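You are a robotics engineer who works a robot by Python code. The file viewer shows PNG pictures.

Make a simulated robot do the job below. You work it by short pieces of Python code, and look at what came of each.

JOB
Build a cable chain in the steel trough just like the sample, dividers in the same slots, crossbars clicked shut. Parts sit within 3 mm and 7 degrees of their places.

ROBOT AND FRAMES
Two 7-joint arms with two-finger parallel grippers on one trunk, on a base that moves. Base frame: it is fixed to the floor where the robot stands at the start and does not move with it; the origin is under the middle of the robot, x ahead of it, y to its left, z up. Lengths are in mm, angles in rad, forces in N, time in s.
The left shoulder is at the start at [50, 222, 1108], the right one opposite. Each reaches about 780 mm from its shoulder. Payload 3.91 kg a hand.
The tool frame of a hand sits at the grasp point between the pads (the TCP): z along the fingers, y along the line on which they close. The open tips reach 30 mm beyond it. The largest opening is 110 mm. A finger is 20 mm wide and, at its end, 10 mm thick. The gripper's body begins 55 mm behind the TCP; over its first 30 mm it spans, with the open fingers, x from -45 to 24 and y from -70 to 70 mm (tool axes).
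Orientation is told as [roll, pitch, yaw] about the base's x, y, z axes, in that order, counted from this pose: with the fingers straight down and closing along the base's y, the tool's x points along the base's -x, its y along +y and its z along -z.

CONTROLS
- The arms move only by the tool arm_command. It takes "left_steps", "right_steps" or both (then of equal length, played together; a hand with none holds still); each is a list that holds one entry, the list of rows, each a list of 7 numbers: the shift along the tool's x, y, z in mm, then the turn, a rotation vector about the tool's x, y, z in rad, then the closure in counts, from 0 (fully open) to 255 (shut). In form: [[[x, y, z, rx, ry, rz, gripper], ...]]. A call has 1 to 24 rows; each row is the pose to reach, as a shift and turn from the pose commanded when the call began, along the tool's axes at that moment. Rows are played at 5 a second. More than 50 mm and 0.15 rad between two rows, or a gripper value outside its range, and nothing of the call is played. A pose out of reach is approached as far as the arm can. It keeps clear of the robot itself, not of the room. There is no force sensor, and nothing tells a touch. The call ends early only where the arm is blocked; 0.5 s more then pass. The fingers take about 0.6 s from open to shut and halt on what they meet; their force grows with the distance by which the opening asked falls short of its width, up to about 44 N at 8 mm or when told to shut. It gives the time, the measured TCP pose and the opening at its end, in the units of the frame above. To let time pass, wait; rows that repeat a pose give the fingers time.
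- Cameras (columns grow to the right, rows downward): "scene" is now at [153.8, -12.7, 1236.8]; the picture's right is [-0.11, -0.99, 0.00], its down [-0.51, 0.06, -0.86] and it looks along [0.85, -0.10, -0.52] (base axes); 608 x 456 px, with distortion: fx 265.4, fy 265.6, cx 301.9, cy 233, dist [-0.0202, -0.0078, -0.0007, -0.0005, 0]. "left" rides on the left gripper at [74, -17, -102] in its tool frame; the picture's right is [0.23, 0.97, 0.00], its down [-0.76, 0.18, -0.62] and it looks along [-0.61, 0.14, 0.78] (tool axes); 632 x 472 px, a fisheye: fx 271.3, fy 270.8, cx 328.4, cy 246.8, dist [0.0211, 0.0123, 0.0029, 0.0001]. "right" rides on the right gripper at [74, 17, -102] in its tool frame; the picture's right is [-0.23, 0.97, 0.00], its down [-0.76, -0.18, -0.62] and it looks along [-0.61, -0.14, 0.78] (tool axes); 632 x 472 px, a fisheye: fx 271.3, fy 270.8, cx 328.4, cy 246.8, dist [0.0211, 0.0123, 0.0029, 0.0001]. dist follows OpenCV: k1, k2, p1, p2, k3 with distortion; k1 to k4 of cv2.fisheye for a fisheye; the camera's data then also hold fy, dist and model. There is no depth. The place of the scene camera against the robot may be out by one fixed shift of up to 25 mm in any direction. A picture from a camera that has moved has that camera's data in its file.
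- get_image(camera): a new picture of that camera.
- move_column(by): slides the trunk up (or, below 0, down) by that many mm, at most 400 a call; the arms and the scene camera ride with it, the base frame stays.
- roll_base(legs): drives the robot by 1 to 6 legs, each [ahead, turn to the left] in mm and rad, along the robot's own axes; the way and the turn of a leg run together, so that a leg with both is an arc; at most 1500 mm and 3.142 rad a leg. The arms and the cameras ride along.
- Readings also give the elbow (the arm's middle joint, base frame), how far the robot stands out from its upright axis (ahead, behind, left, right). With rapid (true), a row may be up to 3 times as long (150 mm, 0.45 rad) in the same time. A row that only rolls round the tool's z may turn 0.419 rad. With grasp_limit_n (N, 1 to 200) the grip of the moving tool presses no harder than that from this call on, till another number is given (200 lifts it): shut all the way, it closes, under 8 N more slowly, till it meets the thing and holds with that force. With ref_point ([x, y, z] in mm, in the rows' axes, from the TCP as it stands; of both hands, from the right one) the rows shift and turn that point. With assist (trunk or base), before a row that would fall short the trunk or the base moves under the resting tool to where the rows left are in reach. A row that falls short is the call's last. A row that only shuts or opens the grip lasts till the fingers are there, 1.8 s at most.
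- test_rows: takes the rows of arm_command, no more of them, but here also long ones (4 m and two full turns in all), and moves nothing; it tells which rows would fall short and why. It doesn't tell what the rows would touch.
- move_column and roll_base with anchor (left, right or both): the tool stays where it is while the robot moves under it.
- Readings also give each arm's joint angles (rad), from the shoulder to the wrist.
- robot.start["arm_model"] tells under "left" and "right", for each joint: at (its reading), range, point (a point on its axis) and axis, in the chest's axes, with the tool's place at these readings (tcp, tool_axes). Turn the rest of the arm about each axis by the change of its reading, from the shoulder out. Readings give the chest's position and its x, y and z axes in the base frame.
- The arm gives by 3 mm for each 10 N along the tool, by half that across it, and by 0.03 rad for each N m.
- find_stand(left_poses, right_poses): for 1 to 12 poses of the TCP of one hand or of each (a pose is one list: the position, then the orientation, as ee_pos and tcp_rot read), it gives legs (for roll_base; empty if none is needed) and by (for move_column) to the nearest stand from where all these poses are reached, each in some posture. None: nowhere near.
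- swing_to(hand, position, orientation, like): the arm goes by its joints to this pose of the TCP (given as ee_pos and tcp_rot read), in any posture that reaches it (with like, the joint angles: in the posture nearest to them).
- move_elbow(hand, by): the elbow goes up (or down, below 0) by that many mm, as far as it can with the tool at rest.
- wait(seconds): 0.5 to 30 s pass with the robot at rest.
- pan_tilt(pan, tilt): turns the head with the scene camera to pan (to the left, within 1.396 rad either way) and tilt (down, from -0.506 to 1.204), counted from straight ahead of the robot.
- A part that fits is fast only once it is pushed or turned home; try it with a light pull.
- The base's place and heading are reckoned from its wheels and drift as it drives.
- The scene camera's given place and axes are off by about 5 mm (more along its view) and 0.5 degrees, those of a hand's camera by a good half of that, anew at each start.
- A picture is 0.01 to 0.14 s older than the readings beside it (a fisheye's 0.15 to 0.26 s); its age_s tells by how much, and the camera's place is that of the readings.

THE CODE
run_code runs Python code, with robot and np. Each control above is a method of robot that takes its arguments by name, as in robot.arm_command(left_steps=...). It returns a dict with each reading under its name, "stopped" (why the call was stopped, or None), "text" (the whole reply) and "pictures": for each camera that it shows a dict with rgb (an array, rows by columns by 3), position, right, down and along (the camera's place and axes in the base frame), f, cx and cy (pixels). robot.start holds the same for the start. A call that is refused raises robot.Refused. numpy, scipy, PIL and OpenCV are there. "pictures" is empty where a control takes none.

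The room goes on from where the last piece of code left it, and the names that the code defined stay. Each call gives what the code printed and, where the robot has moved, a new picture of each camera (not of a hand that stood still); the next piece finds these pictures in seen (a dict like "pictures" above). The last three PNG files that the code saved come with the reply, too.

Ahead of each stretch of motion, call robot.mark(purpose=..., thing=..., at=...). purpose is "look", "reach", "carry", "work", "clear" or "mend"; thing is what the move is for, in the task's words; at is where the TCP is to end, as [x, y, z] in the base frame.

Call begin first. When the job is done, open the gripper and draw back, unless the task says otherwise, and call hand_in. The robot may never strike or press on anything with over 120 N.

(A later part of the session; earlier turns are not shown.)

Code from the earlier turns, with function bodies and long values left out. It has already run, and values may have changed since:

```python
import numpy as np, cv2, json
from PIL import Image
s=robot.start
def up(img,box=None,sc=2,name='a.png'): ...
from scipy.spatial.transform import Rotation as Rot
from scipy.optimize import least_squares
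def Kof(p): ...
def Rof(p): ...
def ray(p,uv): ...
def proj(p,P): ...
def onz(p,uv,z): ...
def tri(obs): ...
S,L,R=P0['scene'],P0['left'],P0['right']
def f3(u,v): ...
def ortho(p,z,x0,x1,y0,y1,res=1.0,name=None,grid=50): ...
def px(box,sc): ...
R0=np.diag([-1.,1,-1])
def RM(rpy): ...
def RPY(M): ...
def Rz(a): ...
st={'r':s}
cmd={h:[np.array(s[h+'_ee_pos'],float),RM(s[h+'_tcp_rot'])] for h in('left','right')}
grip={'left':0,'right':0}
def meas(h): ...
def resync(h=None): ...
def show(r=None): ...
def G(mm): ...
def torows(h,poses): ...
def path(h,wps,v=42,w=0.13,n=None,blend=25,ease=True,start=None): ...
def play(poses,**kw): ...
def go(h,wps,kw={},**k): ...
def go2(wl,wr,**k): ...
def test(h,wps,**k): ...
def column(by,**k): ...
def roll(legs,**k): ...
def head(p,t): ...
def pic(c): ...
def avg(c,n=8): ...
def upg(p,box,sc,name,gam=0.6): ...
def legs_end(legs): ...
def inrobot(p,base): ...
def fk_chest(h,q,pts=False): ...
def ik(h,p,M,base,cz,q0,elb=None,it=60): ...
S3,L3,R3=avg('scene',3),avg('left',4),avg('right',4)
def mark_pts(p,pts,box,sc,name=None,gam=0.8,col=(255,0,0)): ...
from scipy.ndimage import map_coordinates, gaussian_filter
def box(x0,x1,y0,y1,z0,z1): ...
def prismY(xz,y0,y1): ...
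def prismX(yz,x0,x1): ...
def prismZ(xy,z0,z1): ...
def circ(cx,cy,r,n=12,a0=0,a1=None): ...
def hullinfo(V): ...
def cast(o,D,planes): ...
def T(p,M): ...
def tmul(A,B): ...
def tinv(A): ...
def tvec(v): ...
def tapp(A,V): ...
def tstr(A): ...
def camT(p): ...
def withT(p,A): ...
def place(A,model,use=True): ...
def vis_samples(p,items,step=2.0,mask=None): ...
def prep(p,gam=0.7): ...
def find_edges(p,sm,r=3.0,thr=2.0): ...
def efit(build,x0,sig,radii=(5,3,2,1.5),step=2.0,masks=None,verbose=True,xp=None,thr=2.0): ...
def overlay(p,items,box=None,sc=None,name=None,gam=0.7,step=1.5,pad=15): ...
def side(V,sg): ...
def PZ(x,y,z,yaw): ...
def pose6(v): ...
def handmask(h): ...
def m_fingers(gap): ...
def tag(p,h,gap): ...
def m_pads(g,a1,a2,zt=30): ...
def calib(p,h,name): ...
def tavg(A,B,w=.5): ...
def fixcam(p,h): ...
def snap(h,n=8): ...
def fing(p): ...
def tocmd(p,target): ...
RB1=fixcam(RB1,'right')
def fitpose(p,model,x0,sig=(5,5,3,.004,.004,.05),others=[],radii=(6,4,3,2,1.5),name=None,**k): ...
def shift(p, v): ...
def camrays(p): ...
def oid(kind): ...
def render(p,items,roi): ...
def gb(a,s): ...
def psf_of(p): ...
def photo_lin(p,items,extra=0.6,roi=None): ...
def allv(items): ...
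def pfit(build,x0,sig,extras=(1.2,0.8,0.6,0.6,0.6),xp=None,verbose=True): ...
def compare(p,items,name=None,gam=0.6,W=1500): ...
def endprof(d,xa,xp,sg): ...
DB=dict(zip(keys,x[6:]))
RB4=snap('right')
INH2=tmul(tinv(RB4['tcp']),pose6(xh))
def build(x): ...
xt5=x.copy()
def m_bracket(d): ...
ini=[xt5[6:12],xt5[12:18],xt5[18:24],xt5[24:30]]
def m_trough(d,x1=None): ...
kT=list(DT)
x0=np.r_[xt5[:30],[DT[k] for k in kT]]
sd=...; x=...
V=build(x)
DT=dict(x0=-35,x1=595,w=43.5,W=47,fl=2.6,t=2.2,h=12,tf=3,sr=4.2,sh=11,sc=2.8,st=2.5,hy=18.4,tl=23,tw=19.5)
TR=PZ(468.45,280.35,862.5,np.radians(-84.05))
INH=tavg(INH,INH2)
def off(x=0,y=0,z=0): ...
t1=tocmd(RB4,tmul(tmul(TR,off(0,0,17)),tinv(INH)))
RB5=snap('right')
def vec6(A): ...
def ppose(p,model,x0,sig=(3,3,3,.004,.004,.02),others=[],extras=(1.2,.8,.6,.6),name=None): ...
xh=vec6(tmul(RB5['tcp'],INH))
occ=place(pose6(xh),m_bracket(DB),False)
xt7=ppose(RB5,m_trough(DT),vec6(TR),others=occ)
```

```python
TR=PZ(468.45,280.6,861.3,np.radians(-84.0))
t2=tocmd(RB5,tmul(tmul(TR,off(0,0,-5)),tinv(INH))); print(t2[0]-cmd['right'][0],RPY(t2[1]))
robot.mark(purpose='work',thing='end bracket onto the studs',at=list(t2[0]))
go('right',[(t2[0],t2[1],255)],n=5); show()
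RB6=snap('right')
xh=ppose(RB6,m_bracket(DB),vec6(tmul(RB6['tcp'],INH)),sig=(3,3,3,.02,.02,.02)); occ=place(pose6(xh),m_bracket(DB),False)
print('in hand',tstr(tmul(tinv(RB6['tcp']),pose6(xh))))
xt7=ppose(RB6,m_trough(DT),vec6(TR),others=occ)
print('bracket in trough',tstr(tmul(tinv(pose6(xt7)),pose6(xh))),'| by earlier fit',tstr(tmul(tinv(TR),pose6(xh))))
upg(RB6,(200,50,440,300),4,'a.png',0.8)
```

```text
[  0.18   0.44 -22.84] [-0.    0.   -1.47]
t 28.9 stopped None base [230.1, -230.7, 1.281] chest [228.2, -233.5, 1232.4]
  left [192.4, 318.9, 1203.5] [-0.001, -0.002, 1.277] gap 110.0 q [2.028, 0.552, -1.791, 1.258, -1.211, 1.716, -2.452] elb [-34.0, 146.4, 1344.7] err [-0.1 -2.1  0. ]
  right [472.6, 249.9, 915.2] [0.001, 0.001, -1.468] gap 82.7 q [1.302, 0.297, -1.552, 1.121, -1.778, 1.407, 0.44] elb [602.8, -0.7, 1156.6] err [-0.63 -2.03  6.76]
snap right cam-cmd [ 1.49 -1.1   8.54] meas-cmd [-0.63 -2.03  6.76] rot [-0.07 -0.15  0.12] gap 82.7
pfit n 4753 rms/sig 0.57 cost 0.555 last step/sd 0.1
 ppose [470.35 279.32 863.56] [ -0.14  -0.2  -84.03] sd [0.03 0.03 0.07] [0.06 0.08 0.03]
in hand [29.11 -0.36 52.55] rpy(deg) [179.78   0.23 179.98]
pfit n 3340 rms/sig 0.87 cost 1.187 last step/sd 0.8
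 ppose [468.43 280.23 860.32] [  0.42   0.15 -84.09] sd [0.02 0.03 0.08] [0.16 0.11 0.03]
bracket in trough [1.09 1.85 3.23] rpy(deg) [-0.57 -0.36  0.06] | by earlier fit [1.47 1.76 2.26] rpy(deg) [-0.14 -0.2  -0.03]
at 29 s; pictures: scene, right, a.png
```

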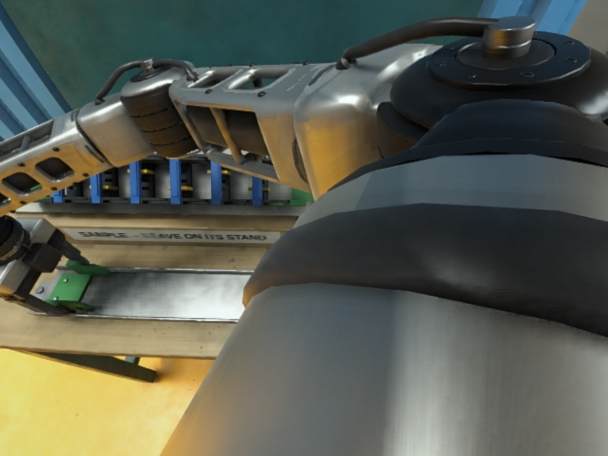

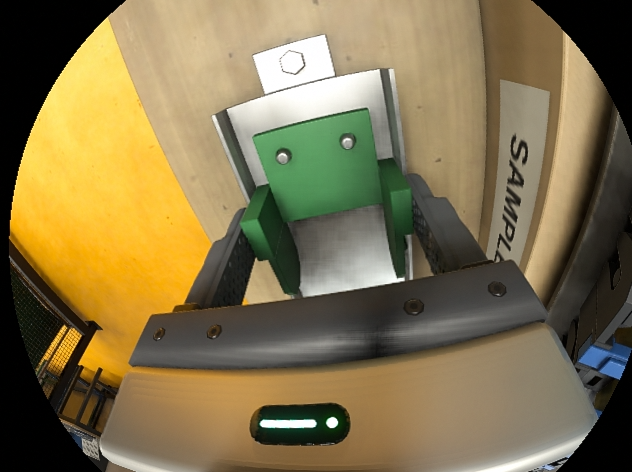

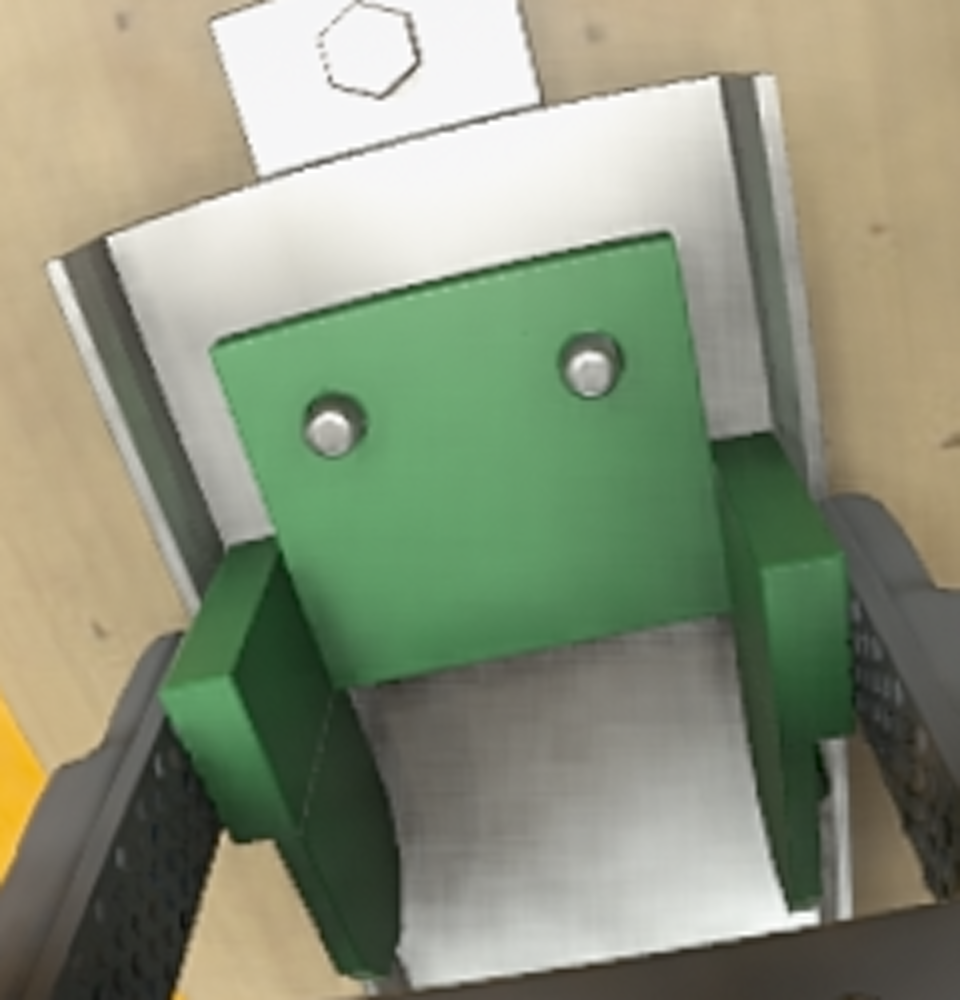

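```python
def dz(h,d,n=2,g=None):
    p,M=cmd[h]; return go(h,[(p+[0,0,d],M,g)],n=n)
def imgshift(pa,pb,box):
    """mean pixel shift of a picture region"""
    x0,y0,x1,y1=box; a=cv2.cvtColor(pa['f32'].astype(np.float32),cv2.COLOR_RGB2GRAY); b=cv2.cvtColor(pb['f32'].astype(np.float32),cv2.COLOR_RGB2GRAY)
    Wm=np.array([[1,0,x0],[0,1,y0]],np.float32)
    _,Wm=cv2.findTransformECC(a[y0:y1,x0:x1],b,Wm,cv2.MOTION_TRANSLATION,(3,60,1e-5),None,3); return Wm[:,2]-[x0,y0]
robot.mark(purpose='work',thing='light pull on the end bracket',at=list(cmd['right'][0]+[0,0,10.5]))
dz('right',10.5); show(); RB7=snap('right')
print(imgshift(RB6,RB7,(480,90,540,200)),imgshift(RB6,RB7,(245,30,345,100)))
Image.fromarray(np.hstack([upg(p,(210,60,420,230),3.6,None,0.8) for p in(RB6,RB7)])).save('a.png')
```

```text
t 29.7 stopped None base [230.0, -230.6, 1.281] chest [228.7, -233.5, 1232.9]
  left [193.3, 321.3, 1204.2] [-0.001, 0.0, 1.277] gap 110.0 q [2.03, 0.552, -1.791, 1.257, -1.211, 1.717, -2.452] elb [-34.0, 146.4, 1344.7] err [0.8 0.3 0.7]
  right [473.2, 250.4, 918.6] [0.002, 0.006, -1.468] gap 82.7 q [1.309, 0.307, -1.55, 1.143, -1.778, 1.412, 0.452] elb [602.7, -4.2, 1158.0] err [-0.03 -1.53 -0.34]
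snap right cam-cmd [-0.22 -1.36  0.45] meas-cmd [-0.03 -1.53 -0.34] rot [ 0.19 -0.11  0.04] gap 82.7
[-0.82 -1.2 ] [ 0.44 -0.22]
at 30 s; pictures: scene, right, a.png
```

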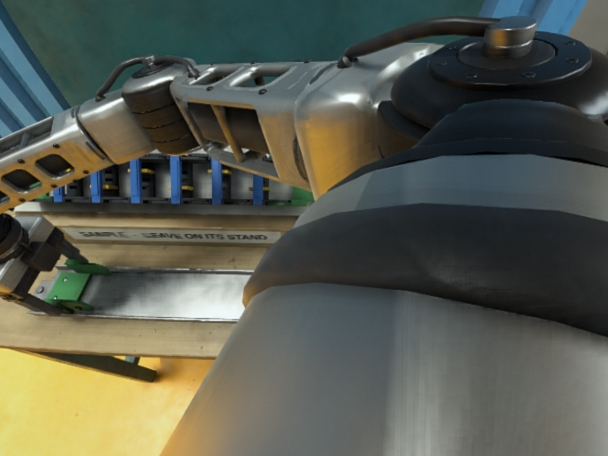

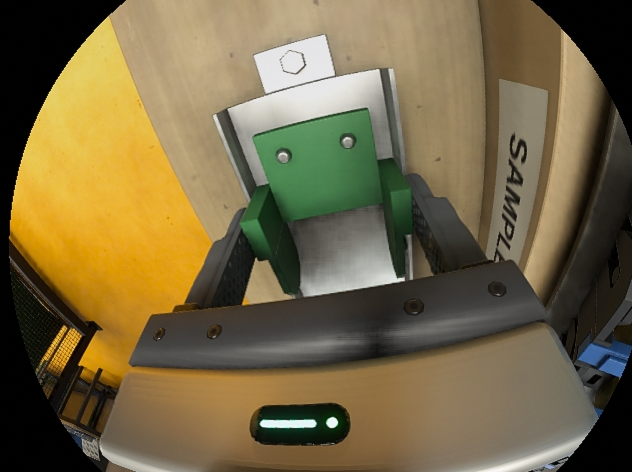

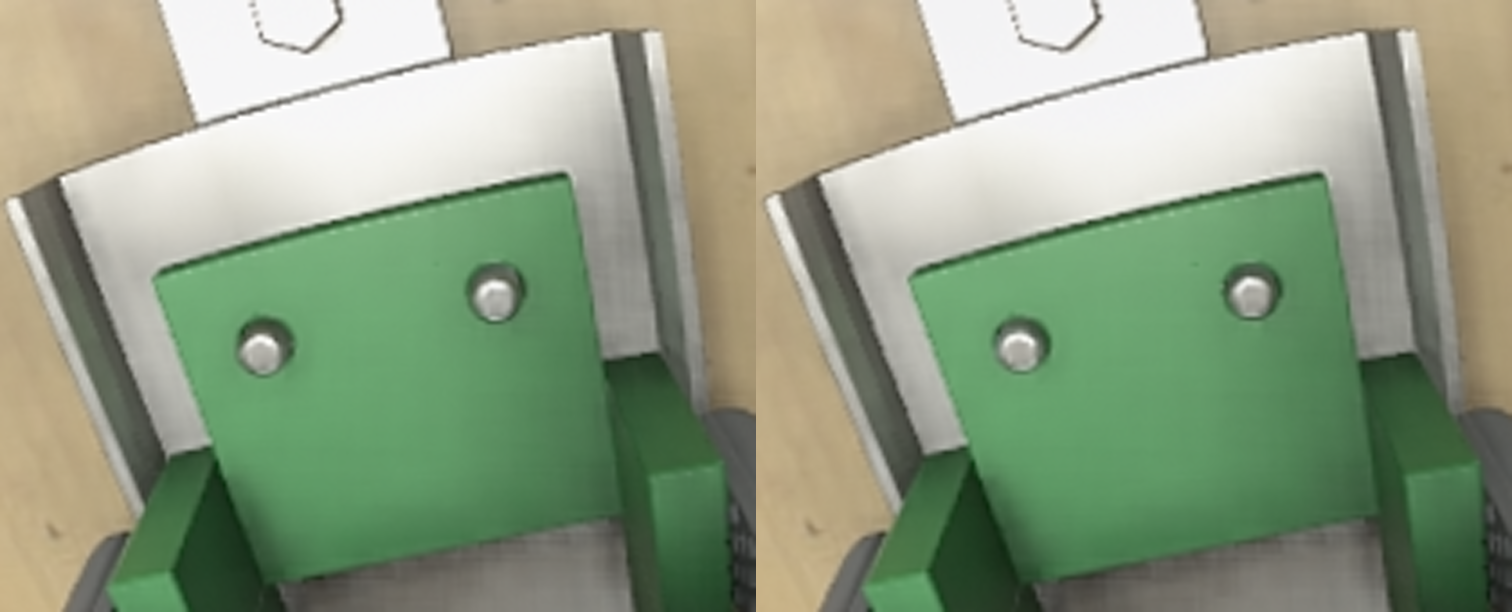

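```python
def camrel(pa,pb,z,mask_box):
    """true camera motion between two pictures from a textured plane at height z (in pa's world)"""
    ga=gb(cv2.cvtColor(pa['f32'].astype(np.float32),cv2.COLOR_RGB2GRAY),0.8); gq=gb(cv2.cvtColor(pb['f32'].astype(np.float32),cv2.COLOR_RGB2GRAY),0.8)
    hp=lambda g:g-gb(g,4); ga,gq=hp(ga),hp(gq)
    uv=np.vstack([np.stack(np.meshgrid(np.arange(b[0],b[2]),np.arange(b[1],b[3])),-1).reshape(-1,2) for b in mask_box]); X=onz(pa,uv,z); va=ga[uv[:,1],uv[:,0]]
    def res(v):
        q=proj(shift(pa,np.r_[v[:3],v[3:]/200]),X); return np.r_[map_coordinates(gq,[q[:,1],q[:,0]],order=1,mode='nearest')-va,v[3:]*3]
    r=least_squares(res,np.zeros(6),diff_step=None,x_scale=1,loss='soft_l1',f_scale=3,method='trf',jac='3-point'); return r.x[:3],np.degrees(r.x[3:]/200)
bx=[(170,60,230,200),(230,20,400,100),(405,40,470,170)]
print('6->7',camrel(RB6,RB7,863,bx))
robot.mark(purpose='work',thing='light pull on the end bracket',at=list(cmd['right'][0]+[0,0,3]))
dz('right',3,n=1); RB8=snap('right')
print('7->8',camrel(RB7,RB8,865,bx))
Image.fromarray(np.hstack([upg(p,(210,60,420,230),3.6,None,0.8) for p in(RB7,RB8)])).save('a.png')
```

```text
6->7 (array([ 0.08, -0.34,  1.24]), array([ 0.11,  0.08, -0.04]))
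snap right cam-cmd [-0.88 -2.05  1.27] meas-cmd [-0.43 -1.33 -0.94] rot [ 0.08 -0.08  0.07] gap 82.7
7->8 (array([0.26, 0.17, 5.3 ]), array([-0.11,  0.11,  0.01]))
at 30 s; pictures: scene, right, a.png
```

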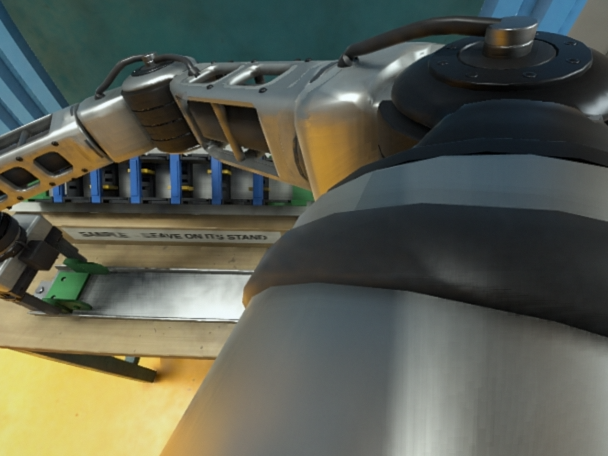

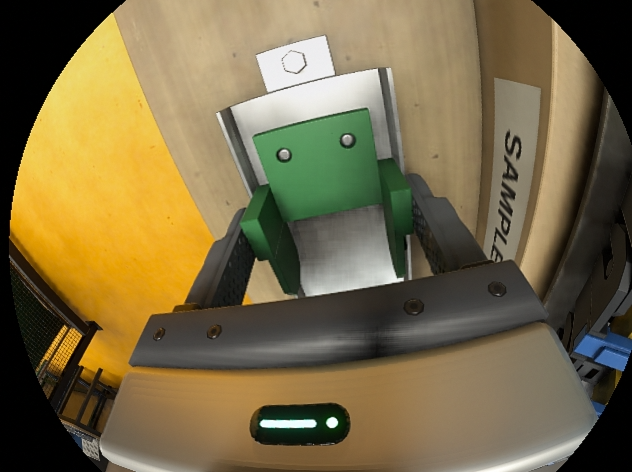

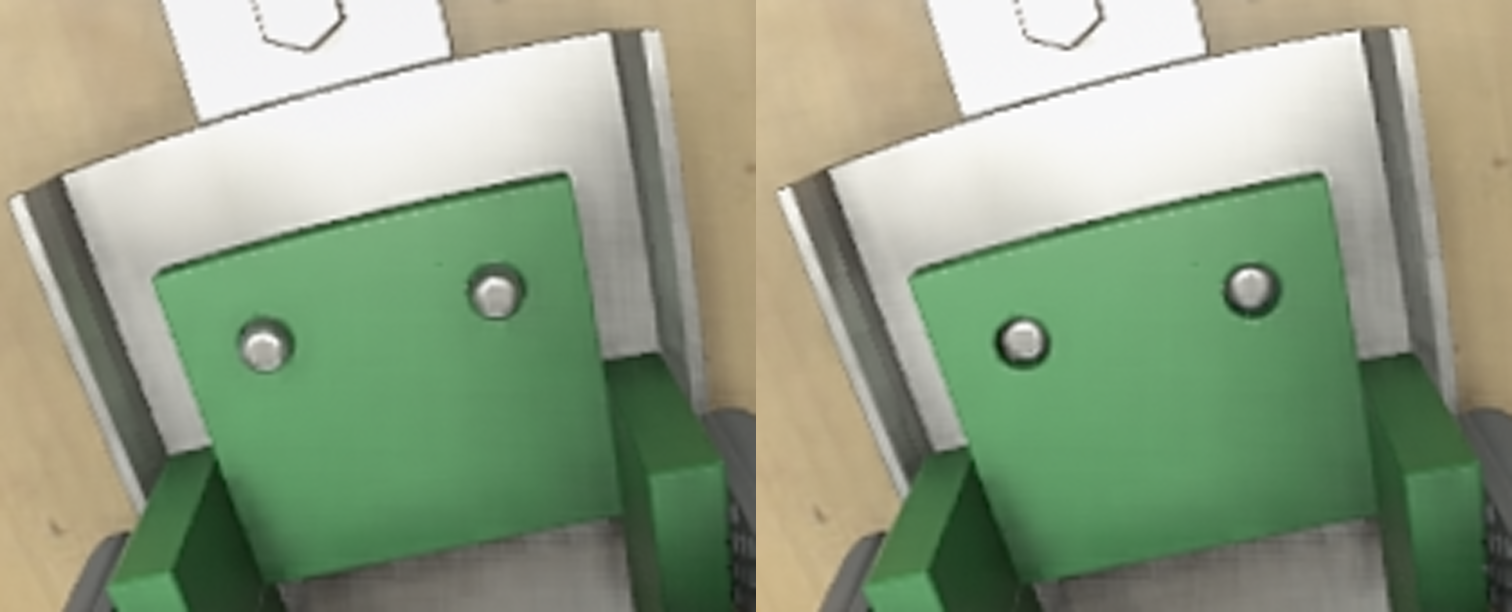

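```python
RB8b=snap('right'); print('8->8b',camrel(RB8,RB8b,865,bx), RB8b['age_s'])
import inspect
def easew(N):
    wv=np.ones(N)
    if N>=6: wv[0]=.6; wv[-3:]=[.7,.3,.04]
    elif N>=4: wv[0]=.8; wv[-2:]=[.4,.04]
    elif N>=2: wv[-1]=.04
    return wv
def path(h,wps,v=42,w=0.13,n=None,blend=25,ease=True,start=None):
    p0,M0,g0=start if start is not None else (cmd[h][0],cmd[h][1],grip[h])
    pts=[(p0,M0,g0)]
    for p,M,g in wps:
        pts.append((np.array(p,float) if p is not None else pts[-1][0],pts[-1][1] if M is None else (RM(M) if np.ndim(M)==1 else M),pts[-1][2] if g is None else g))
    T_=[0];D=[pts[0]]
    for a,b in zip(pts[:-1],pts[1:]):
        rv=Rot.from_matrix(a[1].T@b[1]).as_rotvec()
        L_=max(np.linalg.norm(b[0]-a[0])/v,np.linalg.norm(rv)/w,1e-3); m=int(L_*20)+1; t0=T_[-1]
        for i in range(1,m+1):
            f=i/m; T_.append(t0+L_*f); D.append((a[0]+(b[0]-a[0])*f,a[1]@Rot.from_rotvec(rv*f).as_matrix(),a[2]+(b[2]-a[2])*f))
    T_=np.array(T_); Pp=np.array([d[0] for d in D])
    if blend and len(wps)>1:
        bw=blend/v; Q=Pp.copy()
        for i in range(len(T_)):
            b_=min(bw,T_[i],T_[-1]-T_[i])
            if b_>1e-6:
                tt=np.linspace(T_[i]-b_,T_[i]+b_,11); Q[i]=[np.interp(tt,T_,Pp[:,k]).mean() for k in range(3)]
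        Pp=Q
    N=n
    if N is None:
        N=2 if ease else 1
        while (easew(N).sum() if ease else N)<T_[-1]: N+=1
    wv=easew(N) if ease else np.ones(N); fs_=np.cumsum(wv)/wv.sum(); out=[]
    for f in fs_:
        t=f*T_[-1]; i=int(np.clip(np.searchsorted(T_,t),1,len(T_)-1)); a=min(1,(t-T_[i-1])/(T_[i]-T_[i-1]))
        rv=Rot.from_matrix(D[i-1][1].T@D[i][1]).as_rotvec()
        out.append((Pp[i-1]+(Pp[i]-Pp[i-1])*a,D[i-1][1]@Rot.from_rotvec(rv*a).as_matrix(),D[i-1][2]+(D[i][2]-D[i-1][2])*a))
    return out
zc=cmd['right'][0][2]-6.3
robot.mark(purpose='work',thing='press the end bracket home',at=list(cmd['right'][0]-[0,0,19]))
dz('right',-19,n=4); RB9=snap('right'); print('6->9',camrel(RB6,RB9,863,bx))
print('slip',imgshift(RB8,RB9,(300,170,370,225)))
robot.mark(purpose='work',thing='light pull on the end bracket',at=list(cmd['right'][0]+[0,0,15.5]))
dz('right',15.5,n=4); RB10=snap('right'); print('9->10',camrel(RB9,RB10,863,bx))
Image.fromarray(np.hstack([upg(p,(210,60,420,230),3.6,None,0.8) for p in(RB9,RB10)])).save('a.png')
```

```text
snap right cam-cmd [-0.88 -2.05  1.27] meas-cmd [-0.43 -1.33 -0.94] rot [ 0.08 -0.08  0.07] gap 82.7
8->8b (array([ 0.01,  0.01, -0.  ]), array([-0.,  0.,  0.])) 0.227
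snap right cam-cmd [-0.82 -0.89 12.44] meas-cmd [-1.53 -1.23 12.36] rot [-0.01 -0.12  0.11] gap 82.7
6->9 (array([ 0.  , -0.07,  0.04]), array([ 0.02, -0.01, -0.02]))
slip [0.88 0.18]
snap right cam-cmd [ 1.14 -2.35  1.33] meas-cmd [-0.73 -1.43  1.56] rot [ 0.17 -0.14  0.09] gap 82.7
9->10 (array([0.04, 0.11, 0.63]), array([-0.04,  0.02,  0.01]))
at 32 s; pictures: scene, a.png
```

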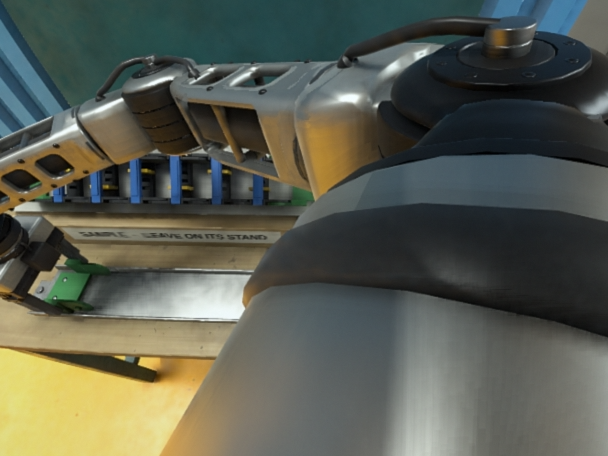

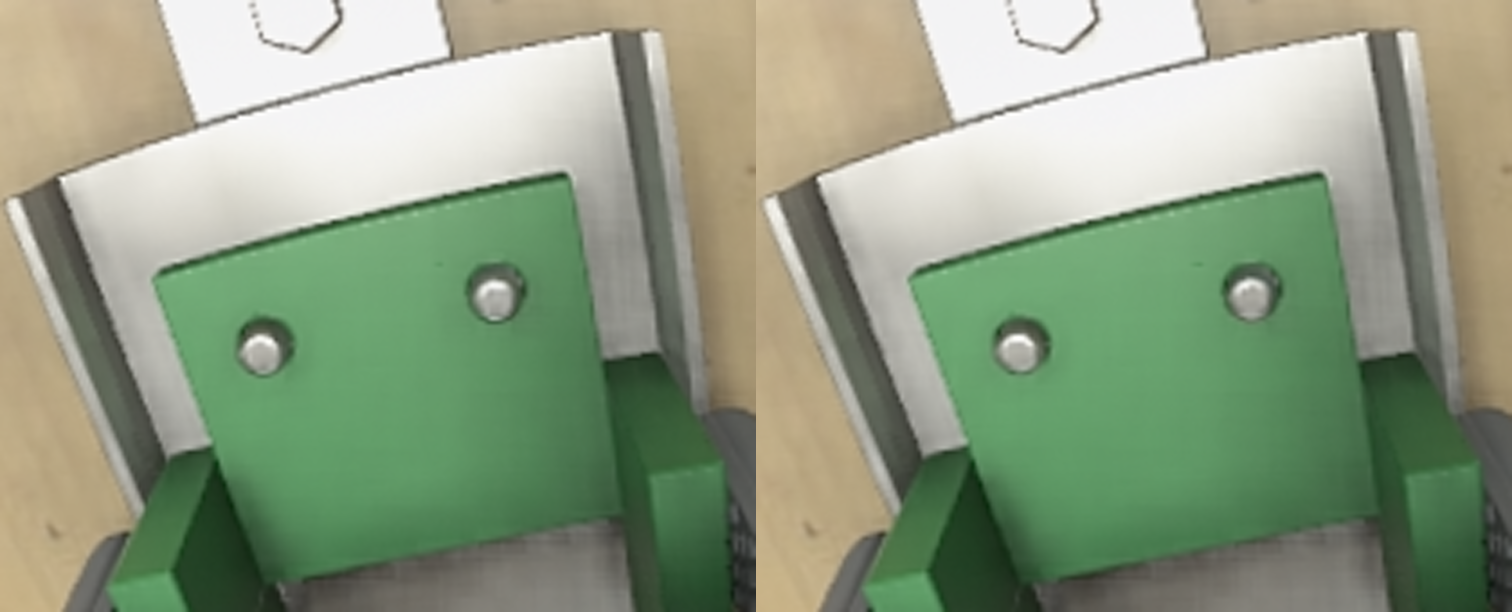

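```python
def wait(t=0.5): st['r']=robot.wait(seconds=t); return st['r']
t0=st['r']['time']; wait(); print(t0,st['r']['time']); RB11=snap('right'); print('9->11',camrel(RB9,RB11,863,bx)); show()
```

```text
32.0 32.5
snap right cam-cmd [ 1.17 -2.38  1.26] meas-cmd [-0.63 -1.43  1.46] rot [ 0.16 -0.07  0.08] gap 82.7
9->11 (array([ 0.27, -0.04,  4.36]), array([0.01, 0.09, 0.01]))
t 32.5 stopped None base [230.0, -230.6, 1.281] chest [228.6, -233.3, 1232.6]
  left [192.6, 320.2, 1203.6] [-0.002, 0.0, 1.279] gap 110.0 q [2.03, 0.552, -1.791, 1.257, -1.211, 1.717, -2.452] elb [-34.0, 146.4, 1344.7] err [ 0.1 -0.8  0.1]
  right [472.6, 250.5, 919.9] [0.0, 0.005, -1.467] gap 82.7 q [1.309, 0.307, -1.548, 1.143, -1.777, 1.412, 0.45] elb [607.5, -3.7, 1157.7] err [-0.63 -1.43  1.46]
at 33 s; pictures: scene
```

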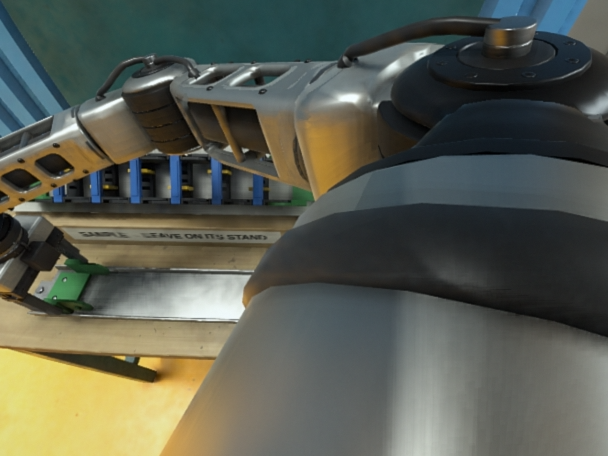

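```python
def snap(h,n=8,settle=True):
    if settle: wait(0.5)
    q=fixcam(avg(h,n),h); print('snap',h,'cam-cmd',q['tcpcam'][0]-cmd[h][0],'meas-cmd',q['tcpmeas'][0]-cmd[h][0],'rot',np.degrees(Rot.from_matrix(q['tcp'][1]@cmd[h][1].T).as_rotvec()),'gap',q['gap']); return q
def hookpieces(d,xa,xh,sg=-1):
    """outer plate from xa to the hook at xh (pointing sg)"""
    zc,Rr,s_,s2=d['zc'],d['Rh'],d['sw']/2,d['sm']/2; zb,zt=zc-Rr,zc+Rr; q=Rr*0.7071; X=lambda u:xh+sg*u
    a=[(xa,zb),(X(-s2),zb),(X(-s_),zc-d['sz']),(X(-s_),zt),(xa,zt)]
    b=[(X(-s_),zc+d['su']),(X(s_),zc+d['su']),(X(s_),zt-s_*0.4142),(X(0),zt),(X(-s_),zt)]
    c=[(X(s_),zt-s_*0.4142),(X(s_),zc-d['sz']),(X(s2),zb+s2*0.4142),(X(q),zc-q),(X(Rr),zc),(X(q),zc+q)]
    return a,b,c
def m_link(d):
    m=[(box(-d['fb'],d['fb'],-d['wi'],d['wi'],0,d['tf']),'s')]
    for k in(-1,0,1): m.append((box(-d['sl'],d['sl'],k*d['sp']-d['sy'],k*d['sp']+d['sy'],d['tf']-.5,d['tf']+.02),'sh'))
    for sg in(1,-1):
        P=[box(-d['nw'],d['nw'],d['wi'],d['wo'],0,d['Hn']),box(d['nw'],d['c'],d['wi'],d['wo'],0,d['Hl']),box(-d['c'],-d['nw'],d['wi'],d['wo'],0,d['Hl']),
           prismY(endprof(d,d['c'],d['xp'],1),d['wi'],d['wm']),prismY(circ(d['xp'],d['zc'],d['rp'],12),d['wm'],d['wp'])]
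        P+=[prismY(pr,d['wh'],d['wo']) for pr in hookpieces(d,-d['c'],-d['xh'])]
        m+=[(side(V,sg),'s') for V in P]
    return m
DL=dict(fb=13,wi=32.8,tf=8,sl=7.5,sp=14.5,sy=3.3,nw=9,wo=42.9,Hn=36,c=13,Hl=44,xp=35,xh=35,wm=37.3,wh=38.2,zc=21.3,Rr=21,Rh=21,rp=5.5,wp=42,sw=12,sm=15,sz=8,su=6)
print(onz(RB1,[(470,14)],880),onz(R3,[(58,148),(91,184)],880))
R3c=dict(R3)
xD=fitpose(RB1,m_link(DL),[992,-268,872,0,0,-1.44],sig=(10,10,2,.003,.003,.1),radii=(12,8,6,4,3,2),name='a.png')
xC=fitpose(R3,m_link(DL),[985,-140,872,0,0,-1.44],sig=(10,10,1,.003,.003,.1),radii=(5,4,3,2),name='b.png',step=1)
xD3=fitpose(R3,m_link(DL),xD,sig=(10,10,1,.003,.003,.1),radii=(5,4,3,2),name='c.png',step=1)
```

```text
[ 994.59 -271.16  880.  ] [[1013.45 -289.27  880.  ]
 [1004.85 -157.02  880.  ]]
n 482 med|e| 0.38 inl 0.68
 pose [ 995.39 -270.8   872.18] [ -0.18   0.26 -83.31] sd [0.17 0.07 0.29] [0.1  0.14 0.11]
n 500 med|e| 0.31 inl 0.73
 pose [ 982.67 -145.59  871.45] [ -0.13  -0.03 -84.13] sd [1.09 0.27 0.87] [0.15 0.16 0.24]
n 490 med|e| 0.32 inl 0.71
 pose [ 996.19 -275.37  871.54] [ -0.22   0.2  -84.27] sd [1.11 0.48 0.87] [0.15 0.16 0.24]
at 33 s; pictures: a.png, b.png, c.png
```

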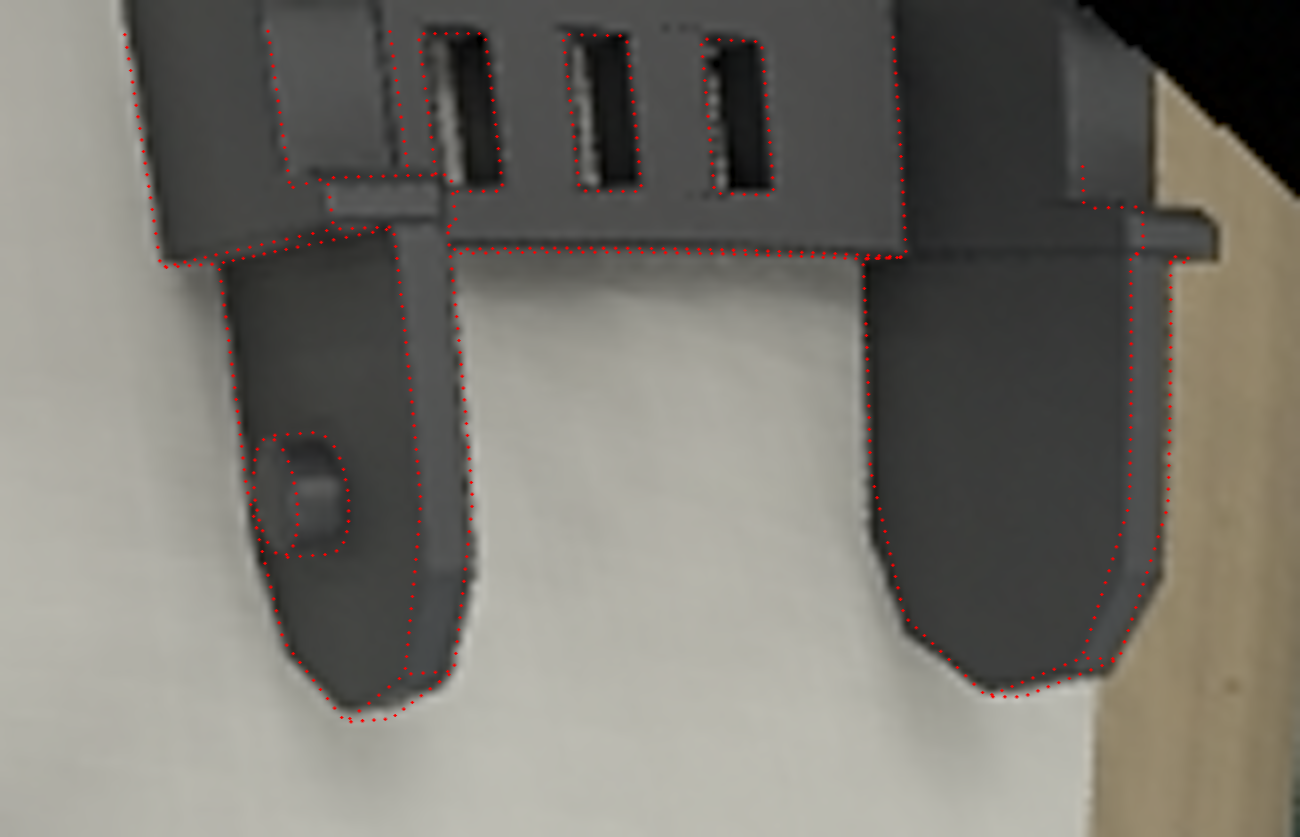

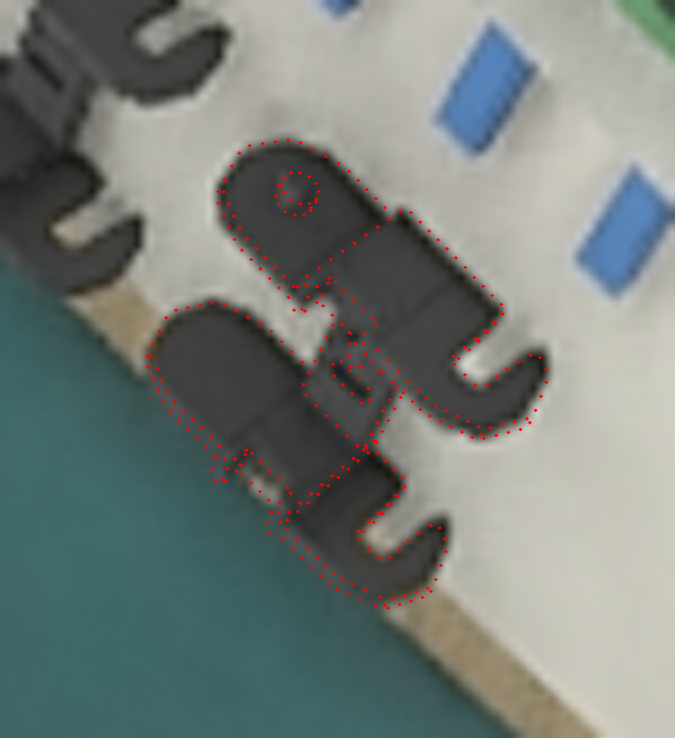

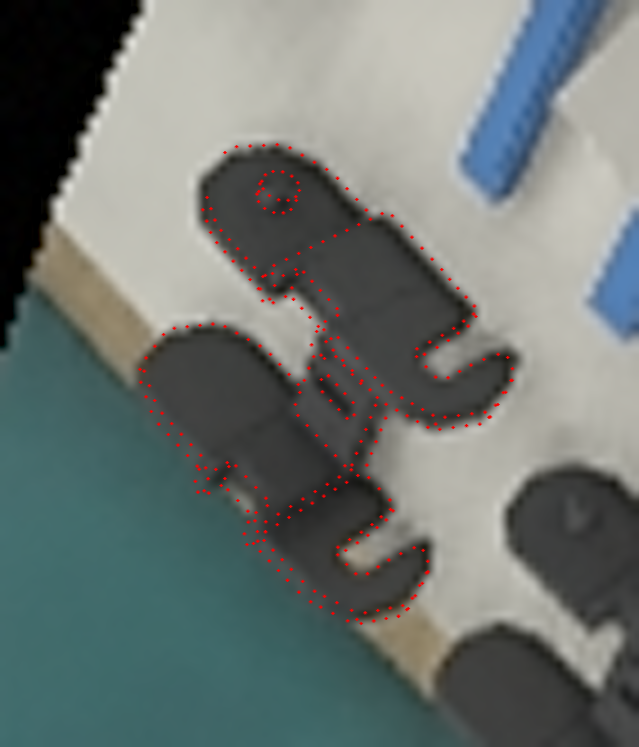

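```python
TL=(np.array(s['left_ee_pos']),RM(s['left_tcp_rot'])); TRr=(np.array(s['right_ee_pos']),RM(s['right_tcp_rot']))
pts=[[x,y,z] for x in(24,) for y in(-70,70) for z in(-55,-85)]+[[10,y,30] for y in(-56,56)]
mark_pts(S,tapp(TL,pts),(20,60,200,240),5,'a.png',0.6)
mark_pts(S,tapp(TRr,pts),(320,0,608,290),3.3,'b.png',0.6)
ortho(RB1,872,960,1160,-520,-200,0.33,'c.png',grid=20)
print('board foot',onz(RB1,[(537,222),(552,140),(562,60)],860))
print('board foot R3',onz(R3,[(35,150),(80,197),(130,245)],860))
```

```text
board foot [[1130.44 -478.51  860.  ]
 [1114.24 -373.86  860.  ]
 [1107.61 -291.9   860.  ]]
board foot R3 [[1124.66 -365.99  860.  ]
 [1105.12 -168.17  860.  ]
 [1090.87   33.93  860.  ]]
at 33 s; pictures: a.png, b.png, c.png
```

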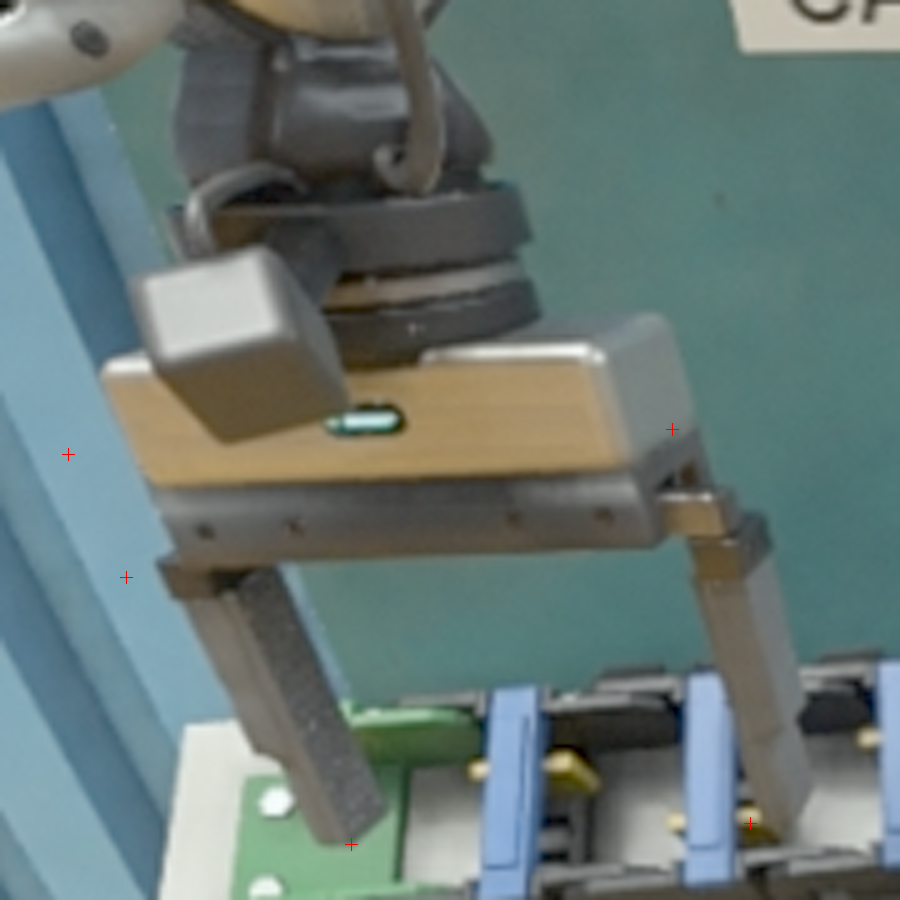

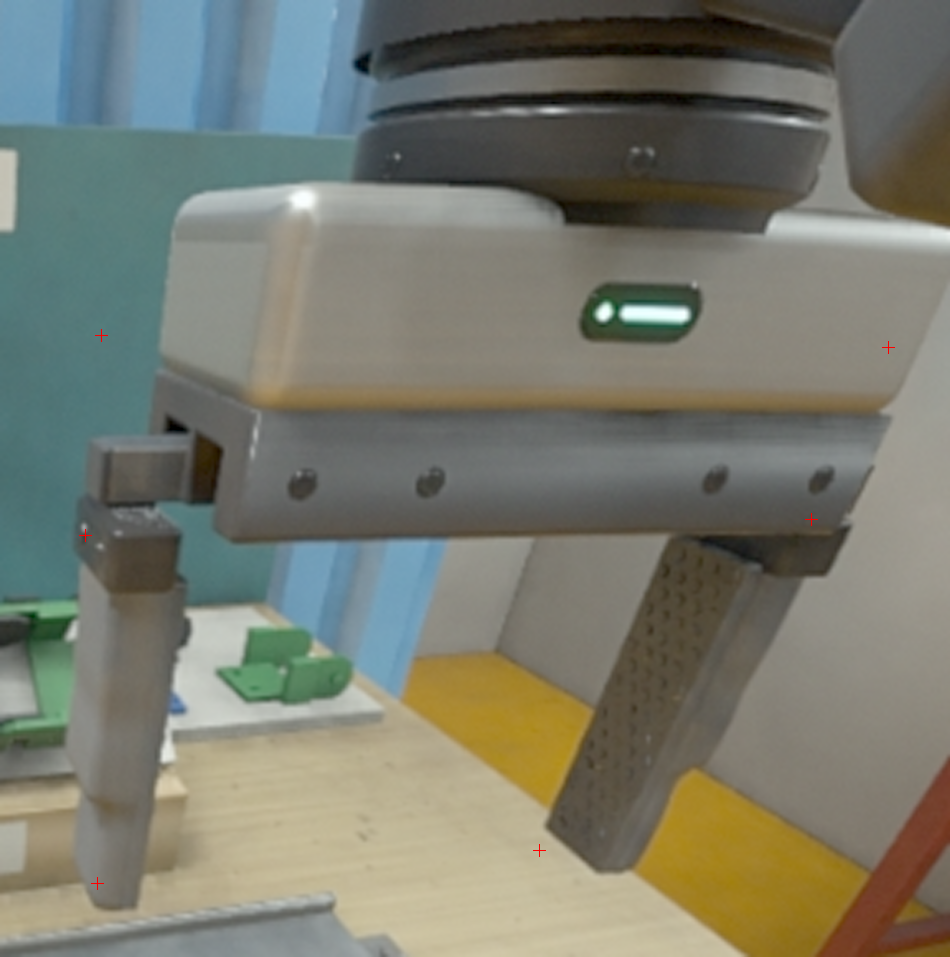

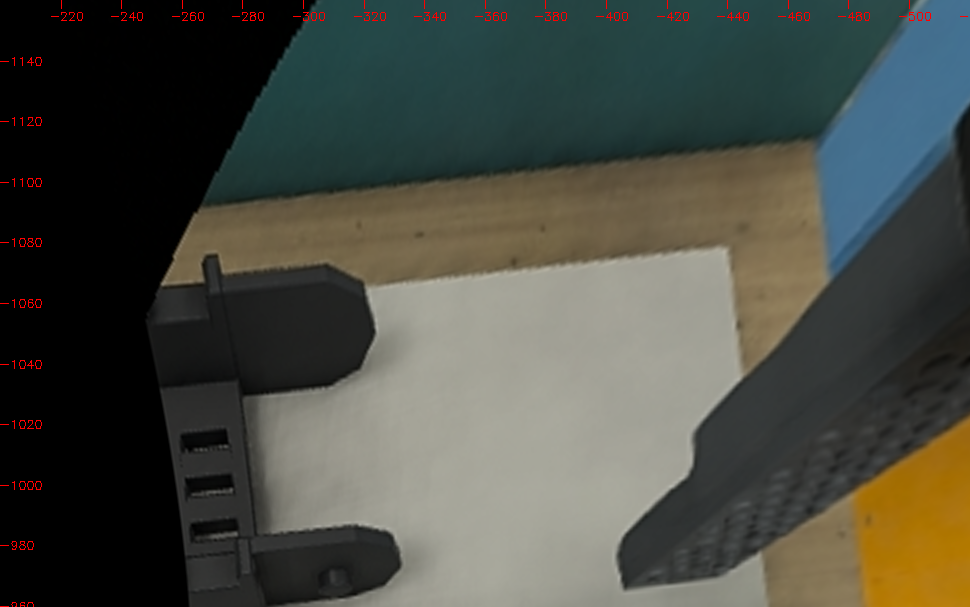

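```python
TR=PZ(469.6,279.8,862.8,np.radians(-84.03))
def setgrip(h,g,**kw): return play({h:[(cmd[h][0].copy(),cmd[h][1].copy(),g)]},**kw)
robot.mark(purpose='carry',thing='end bracket with pins',at=list(cmd['right'][0]-[0,0,5]))
dz('right',-5,n=2)
robot.mark(purpose='clear',thing='end bracket with pins',at=list(cmd['right'][0]+[0,0,70]))
setgrip('right',0)
GL=(np.array([-18.,0,52.]),R0)
LD=PZ(995.5,-272,872,np.radians(-83.8)); hv=tmul(tmul(LD,off(0,0,55)),GL); c=cmd['right'][0]
wps=[(c+[0,0,70],None,0),([540,170,1095],None,0),([770,-60,1110],hv[1],0),(hv[0]+[-25,15,55],None,0),(hv[0],None,0)]
print(len(path('right',wps,v=48,blend=50)),test('right',wps,v=48,blend=50))
```

```text
21 every row is in reach
at 34 s; pictures: scene, right
```

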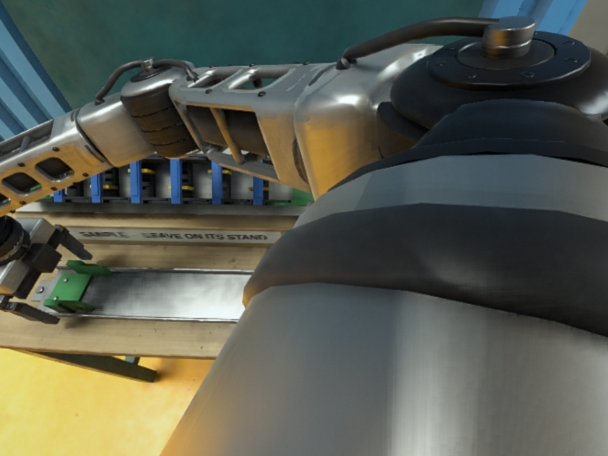

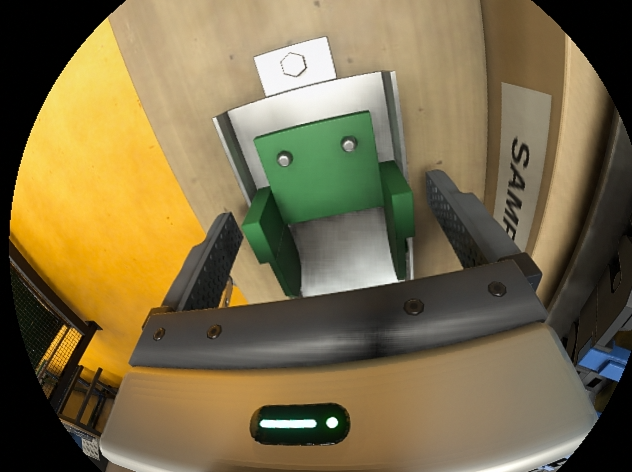

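```python
RB12=snap('right',4,settle=False)
robot.mark(purpose='reach',thing='first chain link',at=list(hv[0]-[0,0,55]))
go('right',wps,v=48,blend=50); show()
RD1=snap('right',10); upg(RD1,(200,0,470,260),4.5,'a.png',0.5)
```

```text
snap right cam-cmd [-0.76  0.31  1.07] meas-cmd [-0.93 -0.53  1.46] rot [-0.05 -0.03  0.11] gap 110.0
t 38.4 stopped None base [230.0, -230.6, 1.281] chest [229.1, -233.8, 1232.4]
  left [191.7, 321.4, 1203.0] [-0.002, 0.0, 1.279] gap 110.0 q [2.028, 0.553, -1.791, 1.258, -1.211, 1.716, -2.452] elb [-34.3, 147.9, 1344.8] err [-0.8  0.4 -0.5]
  right [991.4, -258.2, 979.2] [-0.002, 0.001, -1.468] gap 110.0 q [1.381, 1.737, -1.71, 0.949, -1.349, 1.325, -1.215] elb [730.3, -362.8, 1237.1] err [-2.16 -4.09  0.2 ]
snap right cam-cmd [-1.56 -1.93  2.2 ] meas-cmd [-2.26 -3.99  0.4 ] rot [ 0.06  0.04 -0.3 ] gap 110.0
at 39 s; pictures: scene, right, a.png
```

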